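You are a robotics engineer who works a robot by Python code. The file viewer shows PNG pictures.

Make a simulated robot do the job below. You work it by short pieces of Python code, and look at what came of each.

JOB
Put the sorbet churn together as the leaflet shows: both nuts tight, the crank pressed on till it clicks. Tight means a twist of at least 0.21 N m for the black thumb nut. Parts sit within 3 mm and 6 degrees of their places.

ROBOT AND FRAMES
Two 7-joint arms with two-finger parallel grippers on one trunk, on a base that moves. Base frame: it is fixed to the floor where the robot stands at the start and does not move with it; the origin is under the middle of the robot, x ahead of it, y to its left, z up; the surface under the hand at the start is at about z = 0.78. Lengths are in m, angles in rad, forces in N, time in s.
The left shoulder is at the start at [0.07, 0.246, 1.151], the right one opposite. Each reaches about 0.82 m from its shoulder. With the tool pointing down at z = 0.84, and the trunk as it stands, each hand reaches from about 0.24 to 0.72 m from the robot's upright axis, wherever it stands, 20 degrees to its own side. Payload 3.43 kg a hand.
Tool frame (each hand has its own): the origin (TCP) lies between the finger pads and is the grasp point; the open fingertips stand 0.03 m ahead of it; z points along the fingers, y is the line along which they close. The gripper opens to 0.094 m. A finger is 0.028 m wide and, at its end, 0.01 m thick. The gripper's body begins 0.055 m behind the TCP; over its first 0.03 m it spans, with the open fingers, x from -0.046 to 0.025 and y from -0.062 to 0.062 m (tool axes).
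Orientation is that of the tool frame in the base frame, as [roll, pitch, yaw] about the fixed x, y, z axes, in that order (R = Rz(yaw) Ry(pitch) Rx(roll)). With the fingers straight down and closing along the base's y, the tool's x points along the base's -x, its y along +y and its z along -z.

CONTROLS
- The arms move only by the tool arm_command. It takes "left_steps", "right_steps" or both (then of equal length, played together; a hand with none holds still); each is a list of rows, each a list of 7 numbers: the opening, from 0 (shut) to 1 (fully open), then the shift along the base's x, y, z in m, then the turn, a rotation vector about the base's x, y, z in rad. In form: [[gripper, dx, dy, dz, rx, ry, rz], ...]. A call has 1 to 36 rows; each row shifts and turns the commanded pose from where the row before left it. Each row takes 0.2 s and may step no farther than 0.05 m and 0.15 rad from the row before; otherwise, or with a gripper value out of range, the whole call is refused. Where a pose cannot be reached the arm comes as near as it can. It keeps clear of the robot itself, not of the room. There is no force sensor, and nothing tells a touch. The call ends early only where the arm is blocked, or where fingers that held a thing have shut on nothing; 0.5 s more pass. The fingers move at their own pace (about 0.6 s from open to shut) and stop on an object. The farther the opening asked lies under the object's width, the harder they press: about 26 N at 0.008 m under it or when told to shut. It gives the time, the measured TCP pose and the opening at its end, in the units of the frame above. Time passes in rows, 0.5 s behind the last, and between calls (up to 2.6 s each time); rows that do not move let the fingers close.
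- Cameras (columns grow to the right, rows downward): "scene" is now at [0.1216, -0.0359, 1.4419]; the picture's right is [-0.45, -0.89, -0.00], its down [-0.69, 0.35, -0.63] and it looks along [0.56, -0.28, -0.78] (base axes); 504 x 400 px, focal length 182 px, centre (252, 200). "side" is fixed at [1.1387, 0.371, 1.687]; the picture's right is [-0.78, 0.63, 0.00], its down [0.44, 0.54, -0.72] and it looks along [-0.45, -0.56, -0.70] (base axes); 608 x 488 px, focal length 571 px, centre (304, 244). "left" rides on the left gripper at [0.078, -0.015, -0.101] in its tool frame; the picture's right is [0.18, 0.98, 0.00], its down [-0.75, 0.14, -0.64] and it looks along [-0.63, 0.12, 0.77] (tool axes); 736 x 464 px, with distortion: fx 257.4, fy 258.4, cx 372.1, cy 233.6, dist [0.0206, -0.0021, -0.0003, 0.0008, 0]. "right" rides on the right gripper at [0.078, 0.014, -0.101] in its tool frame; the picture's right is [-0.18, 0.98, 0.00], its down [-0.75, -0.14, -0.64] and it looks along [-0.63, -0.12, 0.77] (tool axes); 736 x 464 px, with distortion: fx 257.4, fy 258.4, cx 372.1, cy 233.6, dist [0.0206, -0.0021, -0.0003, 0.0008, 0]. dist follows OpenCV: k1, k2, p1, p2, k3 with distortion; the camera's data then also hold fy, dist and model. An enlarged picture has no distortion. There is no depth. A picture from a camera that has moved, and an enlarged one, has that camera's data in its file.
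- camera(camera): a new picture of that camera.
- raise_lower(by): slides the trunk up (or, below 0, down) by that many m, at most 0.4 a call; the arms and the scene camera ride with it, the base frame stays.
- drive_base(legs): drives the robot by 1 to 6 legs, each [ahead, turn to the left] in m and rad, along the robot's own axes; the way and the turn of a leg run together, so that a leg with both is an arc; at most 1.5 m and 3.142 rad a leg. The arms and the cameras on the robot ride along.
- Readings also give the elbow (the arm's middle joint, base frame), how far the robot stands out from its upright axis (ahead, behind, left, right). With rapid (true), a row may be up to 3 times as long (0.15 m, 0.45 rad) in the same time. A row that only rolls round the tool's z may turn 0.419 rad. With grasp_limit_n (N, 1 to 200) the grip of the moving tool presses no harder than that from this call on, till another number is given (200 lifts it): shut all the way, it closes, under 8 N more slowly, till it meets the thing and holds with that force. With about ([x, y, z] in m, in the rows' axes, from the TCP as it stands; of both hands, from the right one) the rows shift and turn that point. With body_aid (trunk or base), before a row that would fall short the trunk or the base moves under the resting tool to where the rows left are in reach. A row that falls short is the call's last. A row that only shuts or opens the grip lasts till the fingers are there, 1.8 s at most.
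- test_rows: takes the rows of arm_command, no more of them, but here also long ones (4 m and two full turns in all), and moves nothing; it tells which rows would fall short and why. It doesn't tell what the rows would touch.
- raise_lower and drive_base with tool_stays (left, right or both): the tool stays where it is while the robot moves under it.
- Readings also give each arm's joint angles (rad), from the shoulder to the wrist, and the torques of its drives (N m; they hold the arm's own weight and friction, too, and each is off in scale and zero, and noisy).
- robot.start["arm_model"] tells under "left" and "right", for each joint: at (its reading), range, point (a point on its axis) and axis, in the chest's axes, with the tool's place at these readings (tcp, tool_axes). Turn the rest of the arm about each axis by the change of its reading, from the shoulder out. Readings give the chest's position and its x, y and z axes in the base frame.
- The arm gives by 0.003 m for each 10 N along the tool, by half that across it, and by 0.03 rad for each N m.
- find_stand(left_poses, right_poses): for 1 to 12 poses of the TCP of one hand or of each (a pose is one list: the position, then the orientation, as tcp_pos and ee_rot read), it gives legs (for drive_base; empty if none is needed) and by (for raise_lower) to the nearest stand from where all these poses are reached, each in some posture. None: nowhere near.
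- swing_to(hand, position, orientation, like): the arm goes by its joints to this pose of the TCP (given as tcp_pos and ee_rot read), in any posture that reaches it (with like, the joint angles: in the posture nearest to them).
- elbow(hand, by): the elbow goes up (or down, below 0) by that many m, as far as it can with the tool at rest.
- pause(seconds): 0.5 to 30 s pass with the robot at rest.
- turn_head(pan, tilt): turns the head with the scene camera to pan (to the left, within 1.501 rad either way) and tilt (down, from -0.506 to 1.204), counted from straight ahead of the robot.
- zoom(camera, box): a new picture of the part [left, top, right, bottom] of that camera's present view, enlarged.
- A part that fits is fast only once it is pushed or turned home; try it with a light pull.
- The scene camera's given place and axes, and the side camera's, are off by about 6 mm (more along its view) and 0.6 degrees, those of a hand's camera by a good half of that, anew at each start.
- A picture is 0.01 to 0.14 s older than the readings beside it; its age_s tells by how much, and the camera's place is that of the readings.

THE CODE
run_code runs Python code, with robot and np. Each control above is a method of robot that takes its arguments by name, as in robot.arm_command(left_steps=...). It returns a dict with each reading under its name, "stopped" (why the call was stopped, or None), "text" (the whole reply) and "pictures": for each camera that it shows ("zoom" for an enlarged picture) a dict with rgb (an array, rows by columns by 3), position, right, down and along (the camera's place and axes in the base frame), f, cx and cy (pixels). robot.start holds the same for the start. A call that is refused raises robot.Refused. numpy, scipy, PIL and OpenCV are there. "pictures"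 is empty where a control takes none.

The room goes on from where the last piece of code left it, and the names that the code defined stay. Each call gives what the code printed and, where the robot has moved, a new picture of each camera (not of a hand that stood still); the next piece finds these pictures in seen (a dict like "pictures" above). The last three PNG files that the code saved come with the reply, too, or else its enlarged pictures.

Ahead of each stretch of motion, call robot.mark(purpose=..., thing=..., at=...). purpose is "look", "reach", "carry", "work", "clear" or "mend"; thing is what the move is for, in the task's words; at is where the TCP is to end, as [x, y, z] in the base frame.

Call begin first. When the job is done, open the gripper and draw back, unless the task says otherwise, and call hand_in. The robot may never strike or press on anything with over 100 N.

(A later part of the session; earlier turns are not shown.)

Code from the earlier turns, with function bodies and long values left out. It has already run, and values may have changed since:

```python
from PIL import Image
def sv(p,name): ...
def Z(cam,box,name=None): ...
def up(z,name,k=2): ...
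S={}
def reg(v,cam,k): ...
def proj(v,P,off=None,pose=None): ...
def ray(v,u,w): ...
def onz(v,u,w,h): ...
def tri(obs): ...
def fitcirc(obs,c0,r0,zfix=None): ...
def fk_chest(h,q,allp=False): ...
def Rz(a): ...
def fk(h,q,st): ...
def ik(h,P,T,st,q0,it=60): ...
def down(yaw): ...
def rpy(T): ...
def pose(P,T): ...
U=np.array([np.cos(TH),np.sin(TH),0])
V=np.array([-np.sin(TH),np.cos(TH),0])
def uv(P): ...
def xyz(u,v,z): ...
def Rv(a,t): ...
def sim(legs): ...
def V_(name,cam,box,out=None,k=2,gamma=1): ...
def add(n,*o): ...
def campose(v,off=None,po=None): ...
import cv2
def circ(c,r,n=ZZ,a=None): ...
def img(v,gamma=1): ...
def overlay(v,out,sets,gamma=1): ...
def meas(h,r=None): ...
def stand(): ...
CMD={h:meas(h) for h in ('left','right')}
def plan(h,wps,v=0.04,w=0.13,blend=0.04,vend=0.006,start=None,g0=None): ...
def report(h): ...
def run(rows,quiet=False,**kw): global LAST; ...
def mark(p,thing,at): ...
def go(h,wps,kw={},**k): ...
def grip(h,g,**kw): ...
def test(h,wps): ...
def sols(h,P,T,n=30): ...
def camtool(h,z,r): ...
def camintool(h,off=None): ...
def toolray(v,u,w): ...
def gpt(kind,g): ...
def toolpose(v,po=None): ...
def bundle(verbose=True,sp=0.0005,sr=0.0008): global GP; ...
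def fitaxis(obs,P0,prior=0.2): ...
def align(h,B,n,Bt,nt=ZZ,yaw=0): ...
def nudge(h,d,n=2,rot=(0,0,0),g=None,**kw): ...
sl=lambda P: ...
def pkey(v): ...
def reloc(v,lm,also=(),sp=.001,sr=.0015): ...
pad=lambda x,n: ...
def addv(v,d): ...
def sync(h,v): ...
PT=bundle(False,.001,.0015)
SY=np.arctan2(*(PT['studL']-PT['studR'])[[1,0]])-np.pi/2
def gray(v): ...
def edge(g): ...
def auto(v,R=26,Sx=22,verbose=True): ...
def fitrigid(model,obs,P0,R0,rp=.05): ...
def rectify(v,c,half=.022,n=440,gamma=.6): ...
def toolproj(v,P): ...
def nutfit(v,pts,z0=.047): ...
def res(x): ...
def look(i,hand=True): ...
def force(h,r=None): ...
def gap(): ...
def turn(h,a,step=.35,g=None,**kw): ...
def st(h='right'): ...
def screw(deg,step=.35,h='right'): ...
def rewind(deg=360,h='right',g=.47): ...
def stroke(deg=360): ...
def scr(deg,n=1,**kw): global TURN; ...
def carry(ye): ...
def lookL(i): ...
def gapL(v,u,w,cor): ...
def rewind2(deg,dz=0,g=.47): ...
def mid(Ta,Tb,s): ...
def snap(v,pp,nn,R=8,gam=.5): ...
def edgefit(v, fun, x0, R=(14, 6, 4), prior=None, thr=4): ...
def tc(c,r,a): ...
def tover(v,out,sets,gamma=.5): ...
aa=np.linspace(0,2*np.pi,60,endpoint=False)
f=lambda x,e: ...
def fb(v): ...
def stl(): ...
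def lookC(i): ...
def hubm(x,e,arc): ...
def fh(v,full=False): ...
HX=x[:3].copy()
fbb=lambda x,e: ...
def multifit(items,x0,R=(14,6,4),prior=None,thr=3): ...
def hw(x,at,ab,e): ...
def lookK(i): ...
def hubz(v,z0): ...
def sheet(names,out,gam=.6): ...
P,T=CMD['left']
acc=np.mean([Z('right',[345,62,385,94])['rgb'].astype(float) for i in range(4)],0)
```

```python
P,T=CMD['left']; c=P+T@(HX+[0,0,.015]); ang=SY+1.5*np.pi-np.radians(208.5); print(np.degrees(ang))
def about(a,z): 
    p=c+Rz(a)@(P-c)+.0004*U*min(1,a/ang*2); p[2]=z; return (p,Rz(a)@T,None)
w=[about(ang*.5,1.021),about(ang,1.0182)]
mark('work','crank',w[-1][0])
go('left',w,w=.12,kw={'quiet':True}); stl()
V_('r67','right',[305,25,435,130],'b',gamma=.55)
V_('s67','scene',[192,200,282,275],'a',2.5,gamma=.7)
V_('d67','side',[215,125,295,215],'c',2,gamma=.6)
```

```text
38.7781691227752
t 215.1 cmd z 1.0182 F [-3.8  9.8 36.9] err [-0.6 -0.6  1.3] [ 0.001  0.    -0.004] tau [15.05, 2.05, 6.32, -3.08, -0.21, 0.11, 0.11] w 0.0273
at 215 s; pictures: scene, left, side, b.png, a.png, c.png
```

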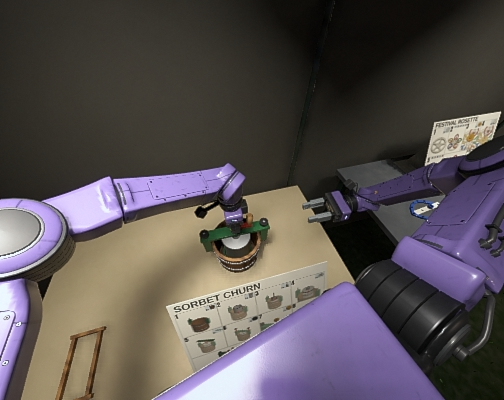

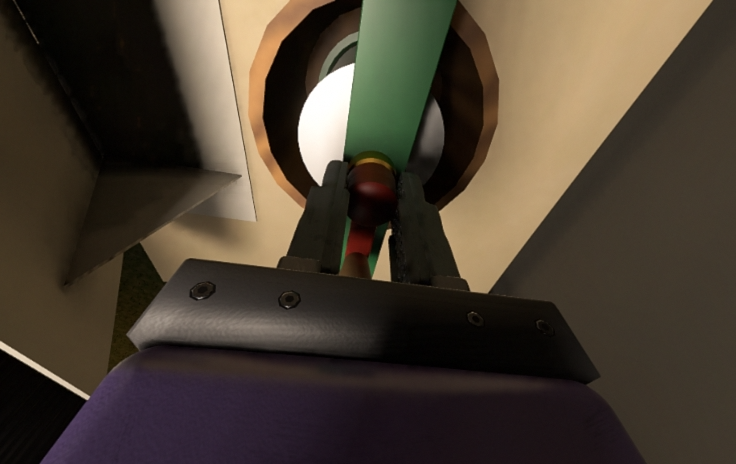

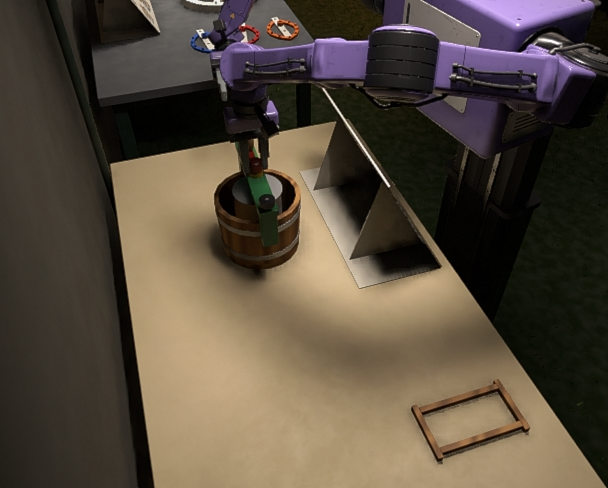

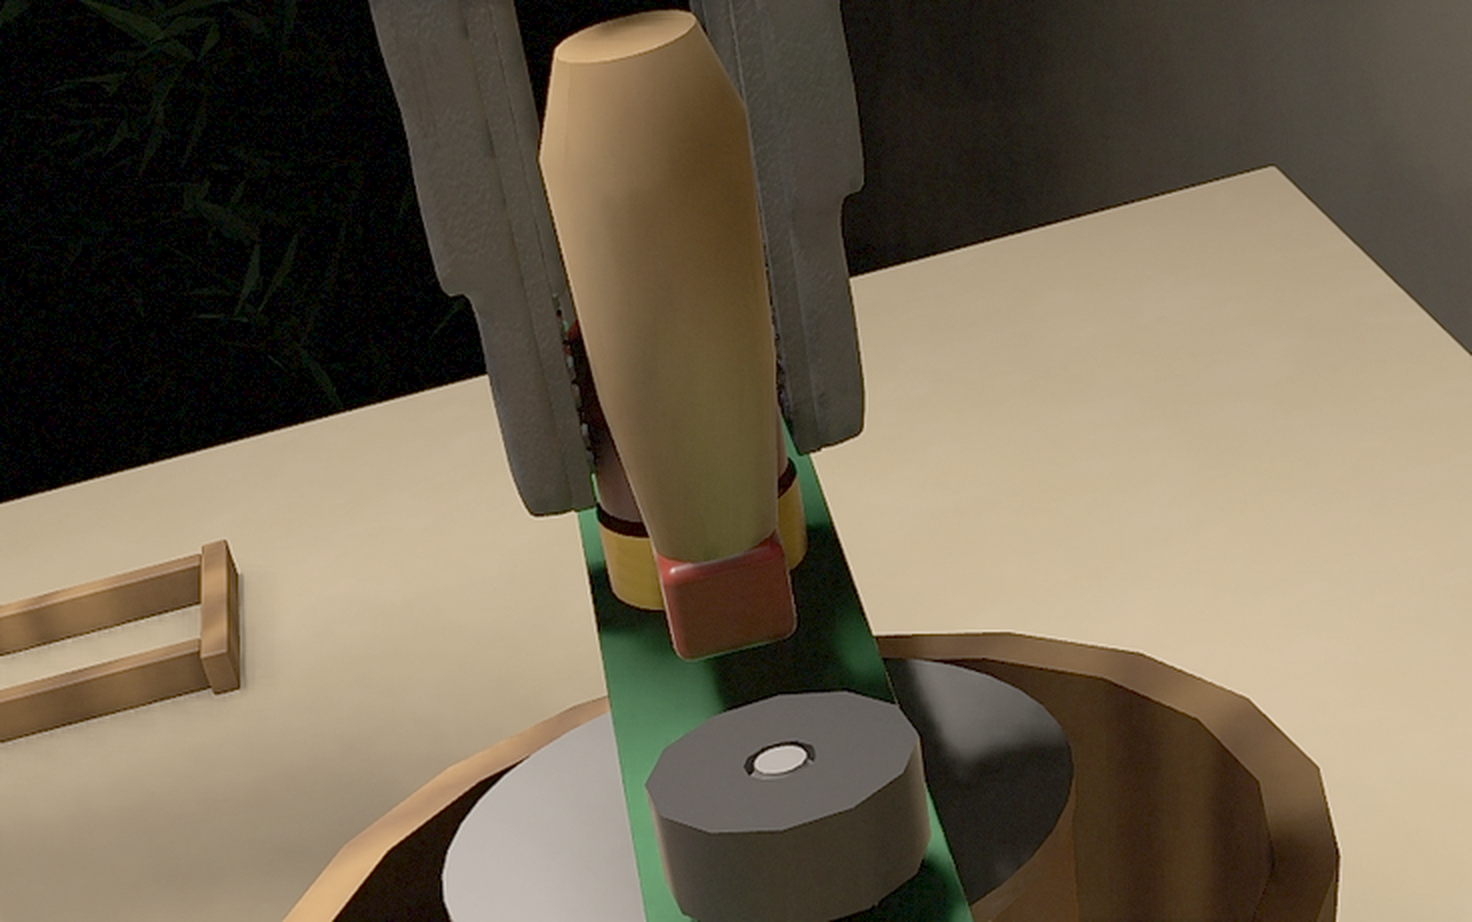

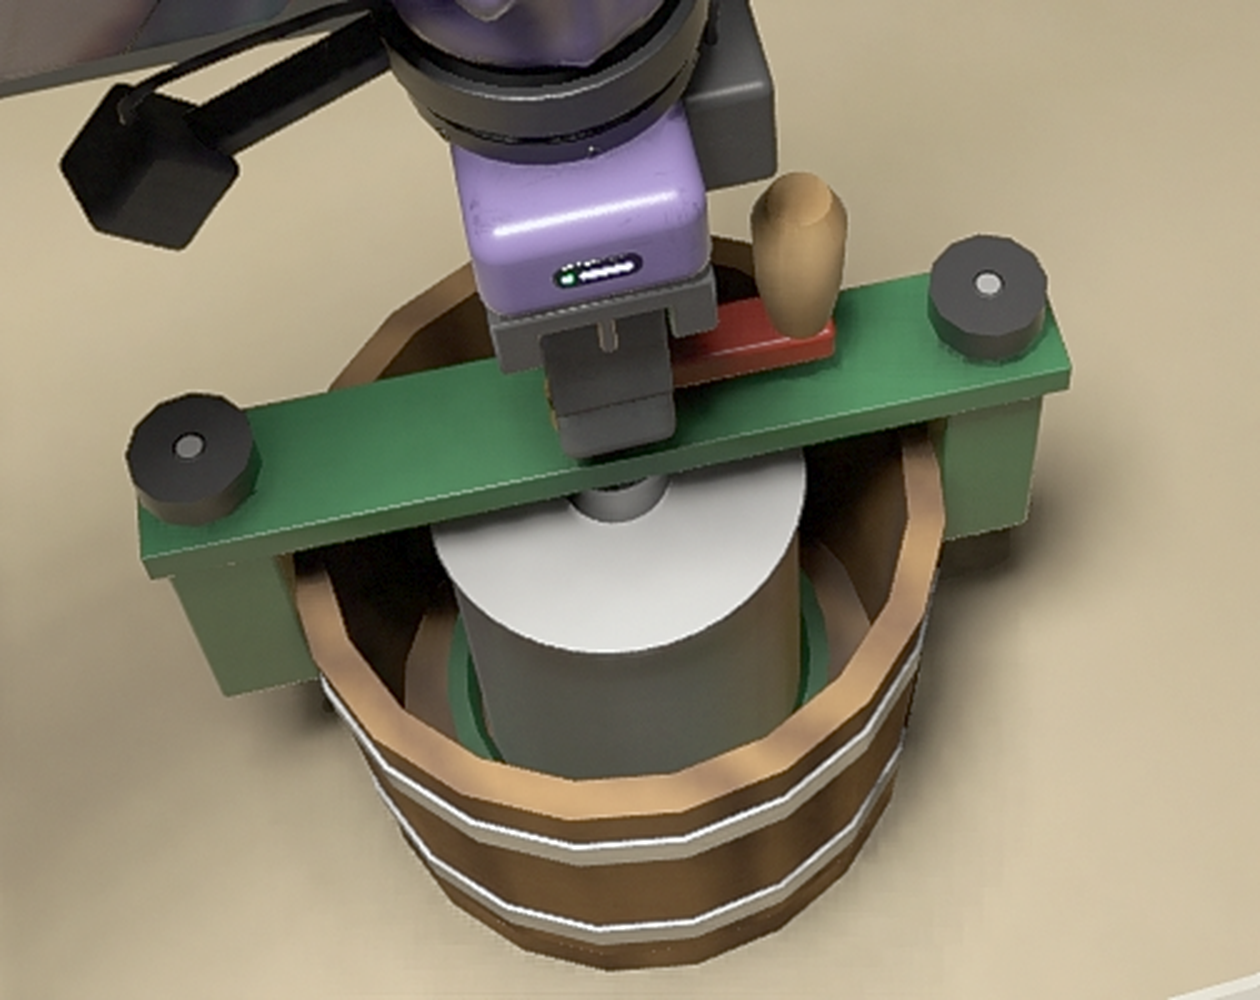

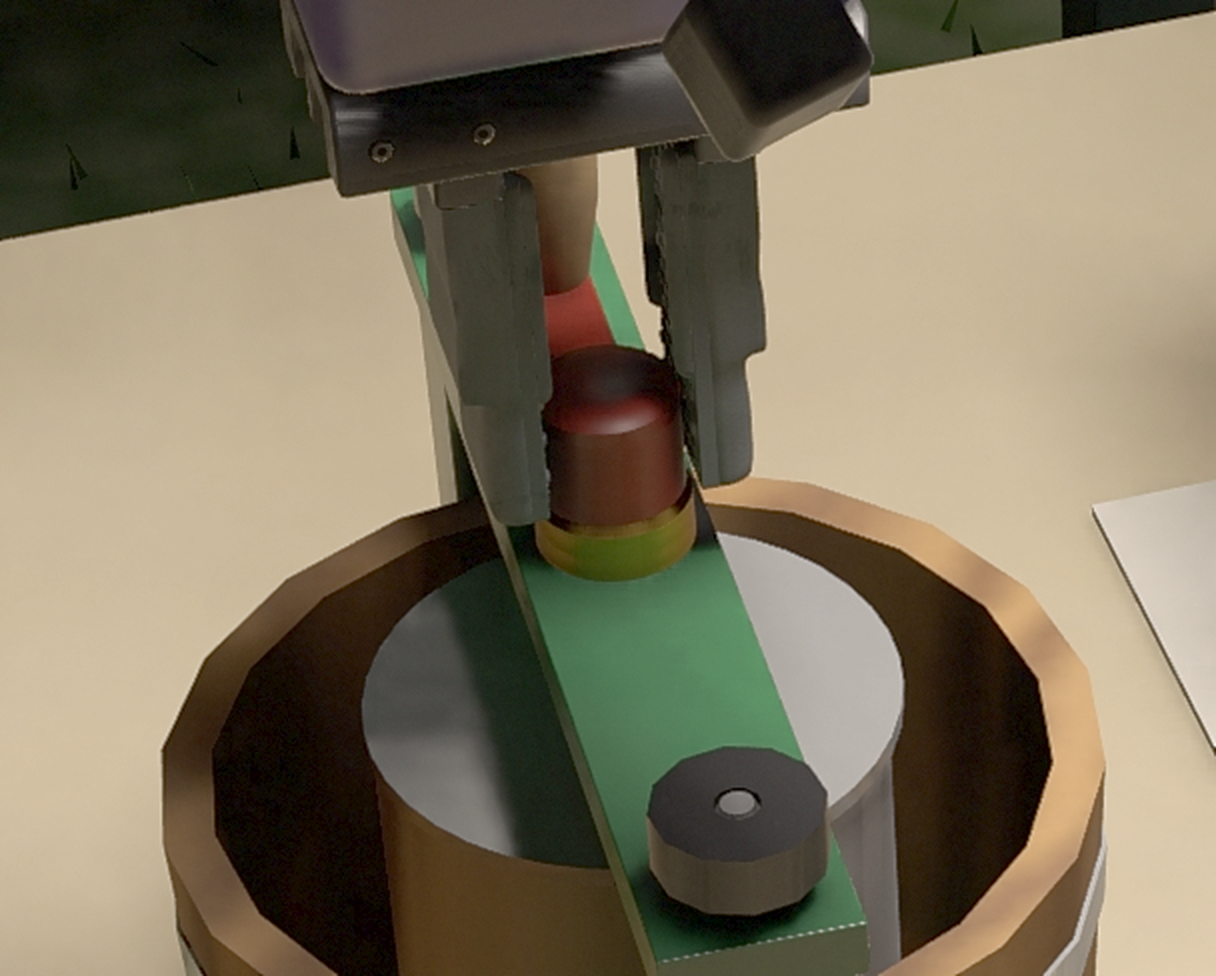

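```python
P,T=CMD['left']
w=[(P+[0,0,.05]+.008*V,None,.6),(xyz(.71,.08,1.09),down(SY+1.5*np.pi-.5),1.)]
rows,_=plan('left',w,g0=.55); t=robot.test_rows(left_steps=rows)['text']; print(t); assert 'every row' in t
mark('clear','crank',w[-1][0])
run({'left':[[.55,0,0,0,0,0,0]]+rows})
V_('r68','right',[295,20,455,165],'b',gamma=.7)
V_('s68','scene',[192,200,282,275],'a',2.5,gamma=.7)
V_('d68','side',[205,125,315,240],'c',2,gamma=.7)
```

```text
every row is in reach
left t 218.2 stop None P [ 0.6932 -0.175   1.0903] err mm [1.2 3.  0.3] rot err [-0.007  0.006  0.005] w 0.0938 
   q [2.192, 0.6, 0.981, 1.948, 1.581, 1.442, 1.552] tau [15.14, -1.71, 7.29, -3.52, -0.18, 0.25, 0.03] elbow uv [0.501 0.324 1.382] chest 1.2509
at 218 s; pictures: scene, left, side, b.png, a.png, c.png
```

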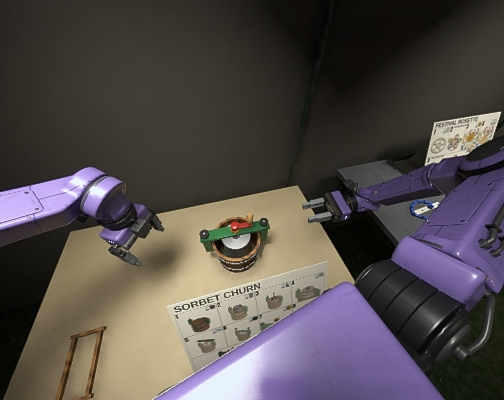

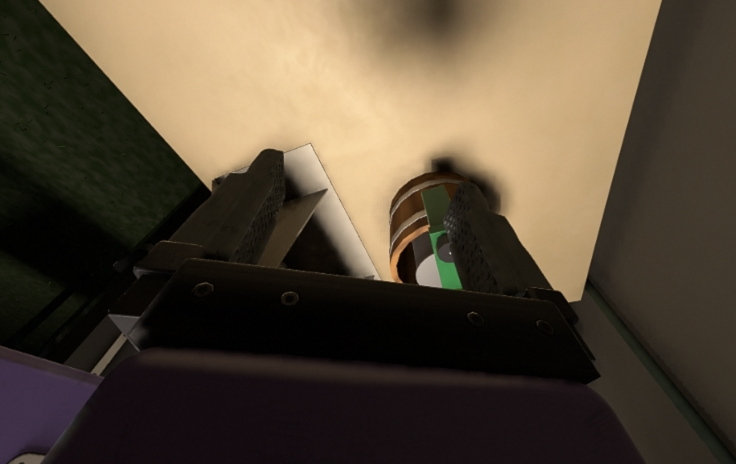

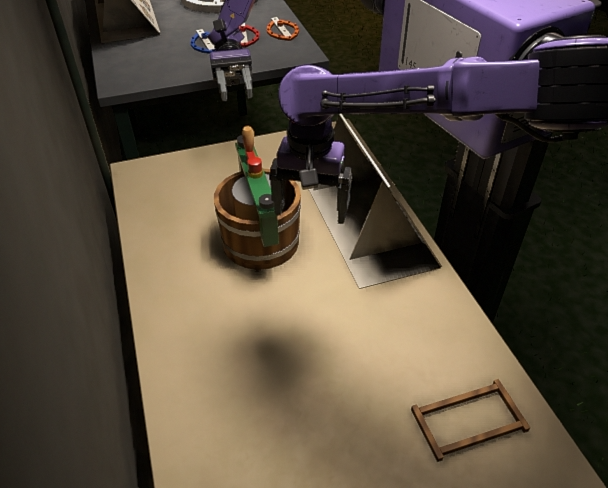

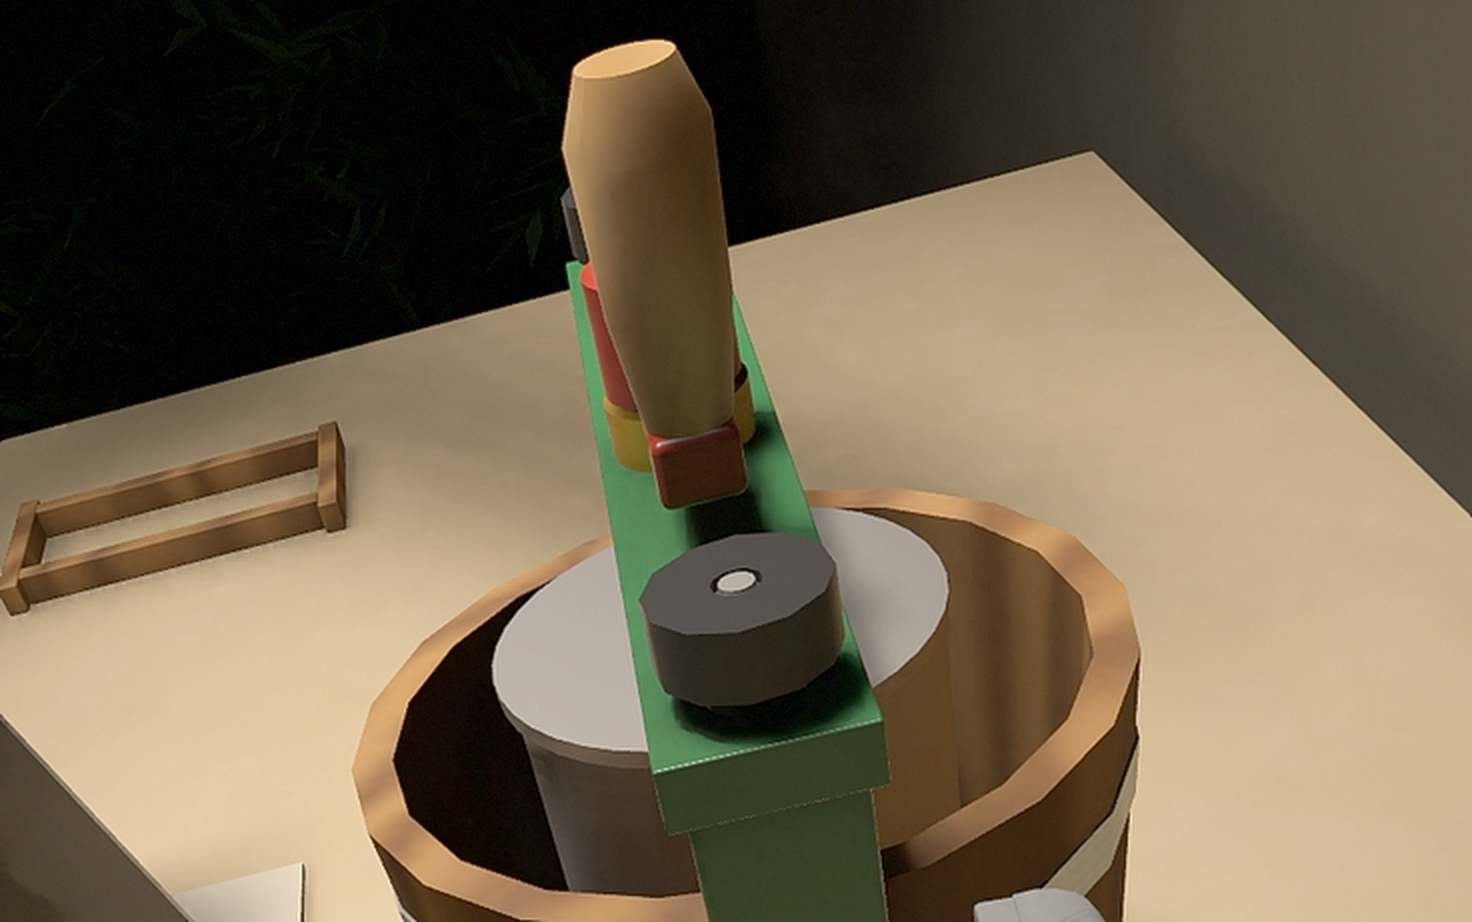

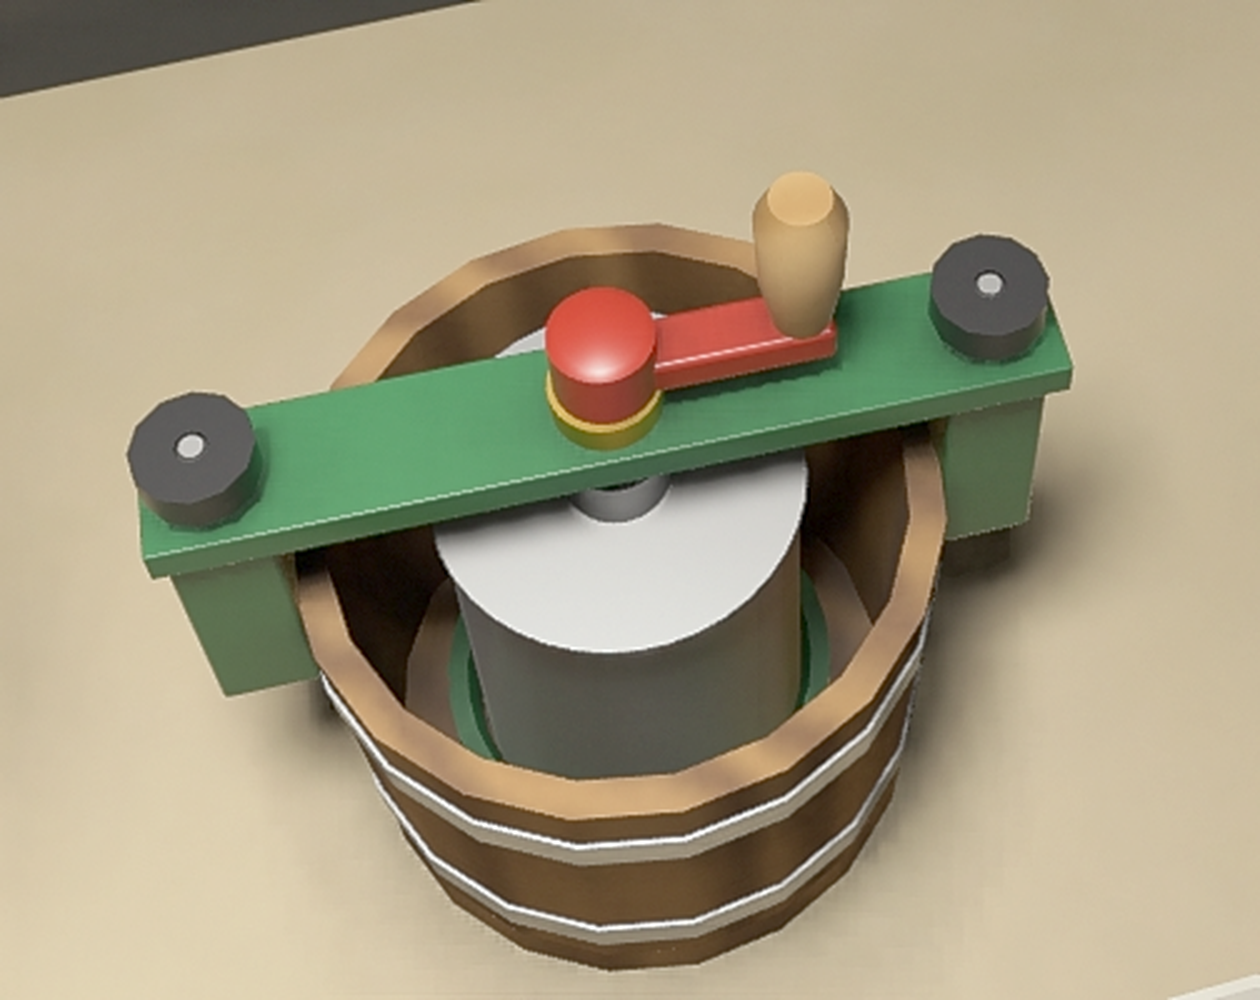

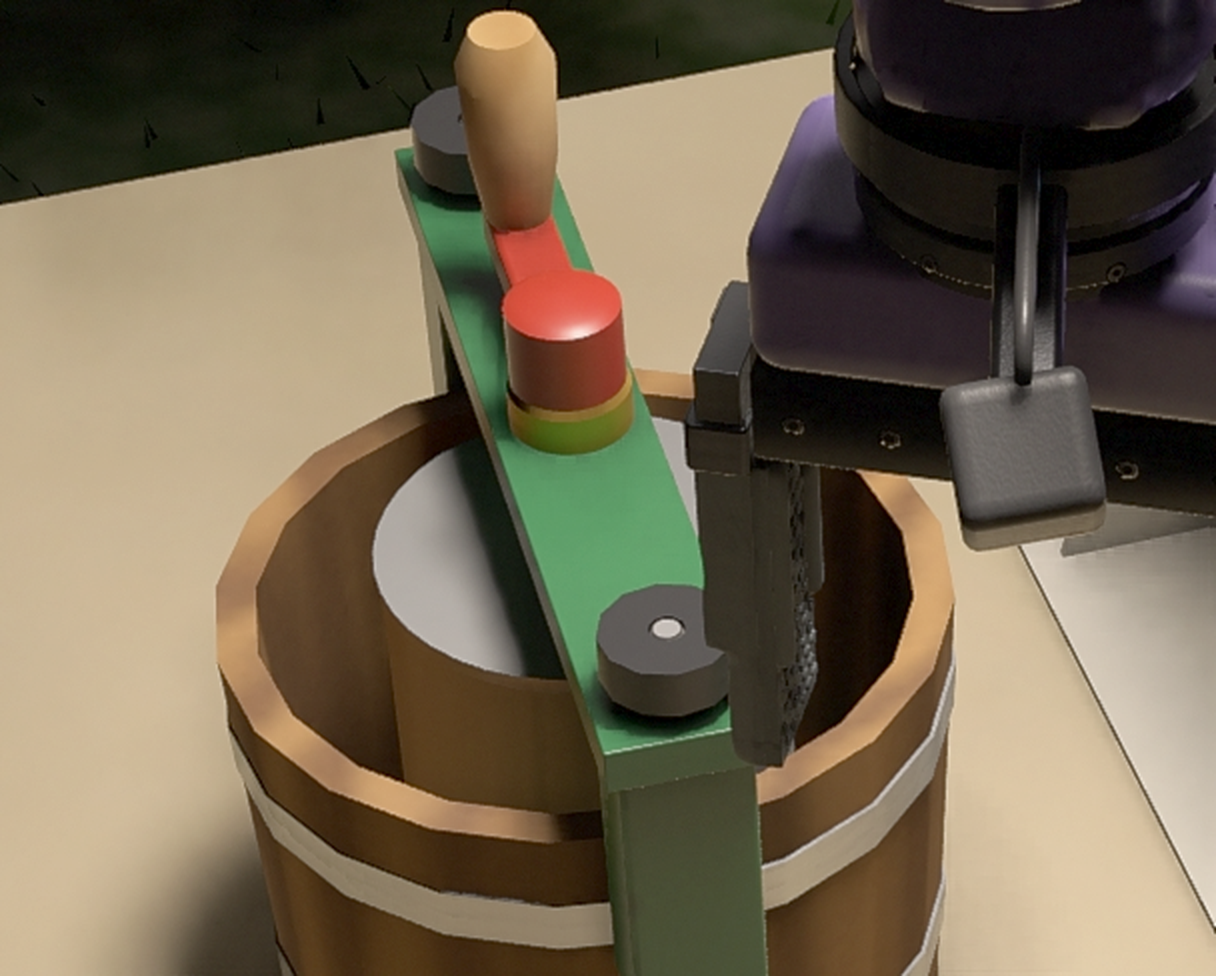

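```python
reloc('s68',{'studL':(190,445.5),'studR':(989,283.5),'Bc3':(142.5,558),'Bc4':(1071.5,368)})
reloc('r68',{'studR':(736,581),'Bc1':(882,719),'Bc4':(652,772),'Bc3':(565,263)})
k=tri([('s68',800.5,198),('r68',624,59),('d68',500,30)]); print('knob',k)
x=multifit([('s68',lambda x,e:proj('s68',tc(x[:3],.01395,aa+e))),('d68',lambda x,e:proj('d68',tc(x[:3],.01395,aa+e)))],[.6386,-.4186,1.0056],R=(6,3))
print('hub top',x,'bottom',x[2]-.021,'off centre mm',(x[:2]-.5*(PT['studL']+PT['studR'])[:2])*1000); d=k[0]-x; print(np.degrees(np.arctan2(d[1],d[0]))%360,np.degrees(SY+1.5*np.pi),np.linalg.norm(d[:2]),d[2])
Image.fromarray(img('s_leaf',.8)).save('a.png')
```

```text
reloc s68 [ 0.0002  0.0002  0.0005 -0.0001  0.0004 -0.0001] [ 0.3 -0.1 -0.2  0.3  0.2  0.  -0.2 -0.2]
reloc r68 [-0.0012  0.0006  0.0003  0.001   0.0002  0.0011] [-0.1  0.  -0.9  0.3  0.2  0.3  0.9 -0.7]
knob (array([ 0.6186, -0.467 ,  1.0486]), [np.float64(0.04), np.float64(0.13), np.float64(0.13)])
[np.float64(0.5), np.float64(0.27)]
hub top [ 0.6386 -0.4188  1.0056] bottom 0.9845959203330851 off centre mm [-1.0813 -0.5668]
247.42477901505083 247.2781691227752 0.05212908342265483 0.043032211374917084
at 218 s; pictures: a.png
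```

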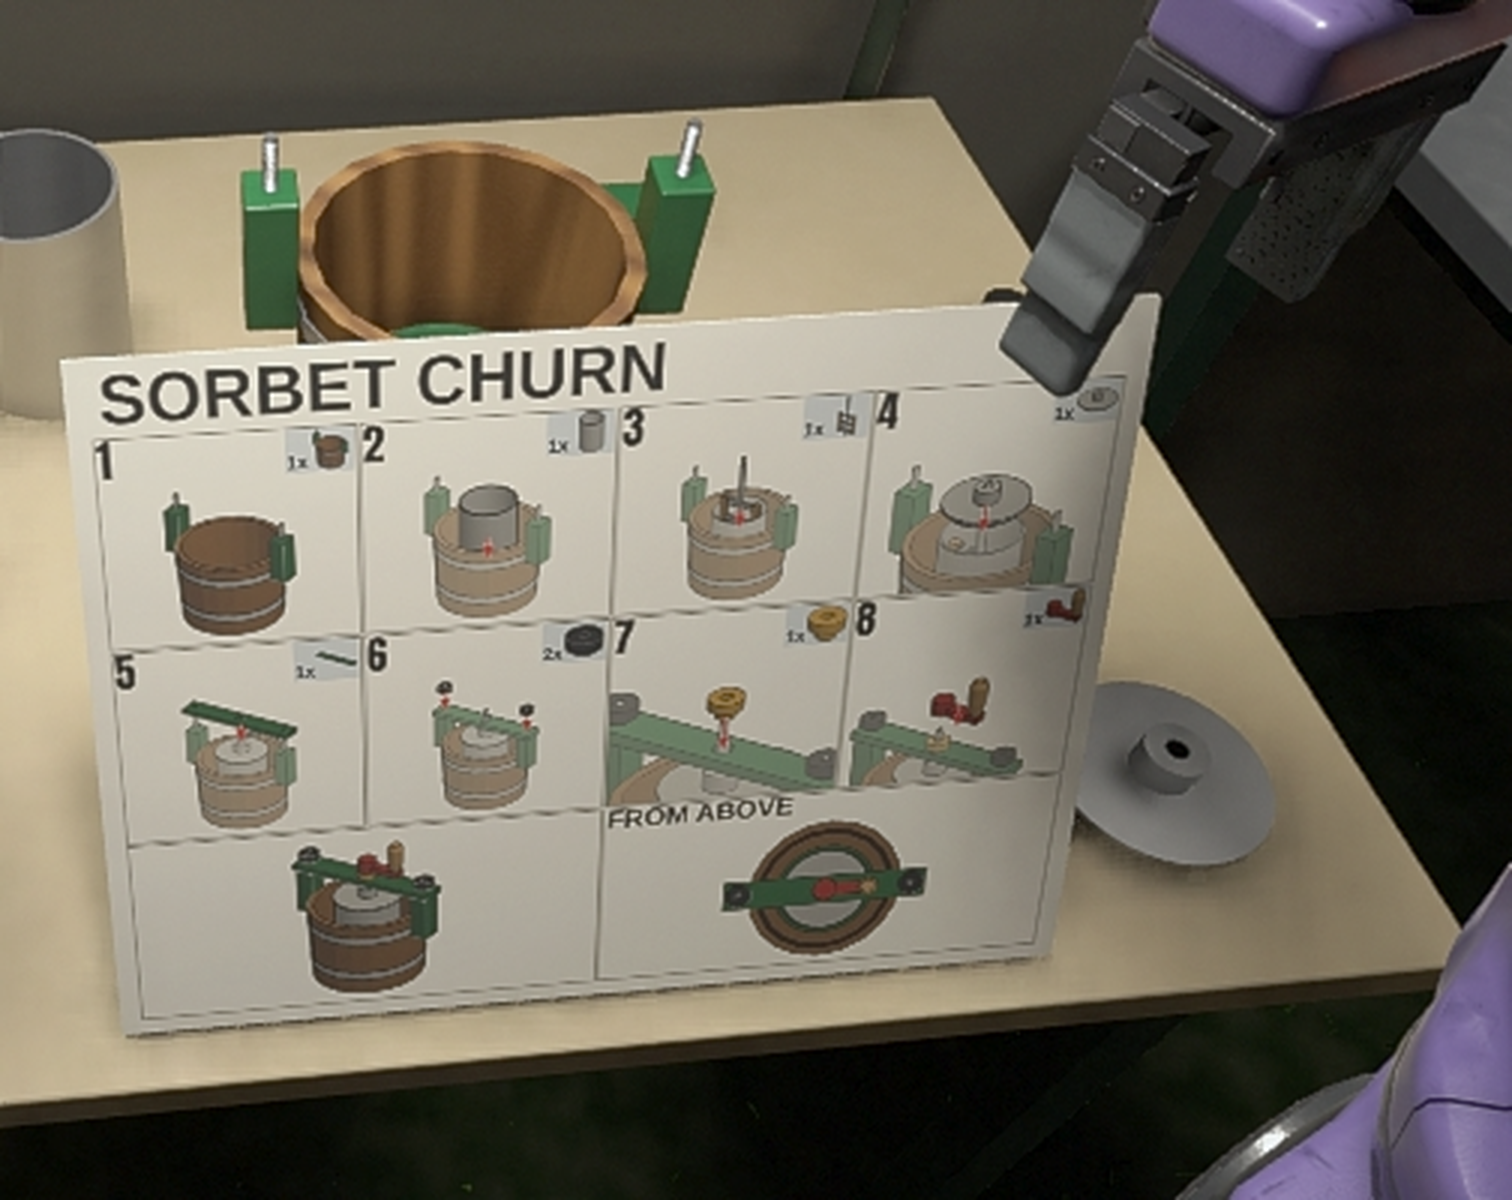

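Request:
hand_in()

```text
Handed in.
```

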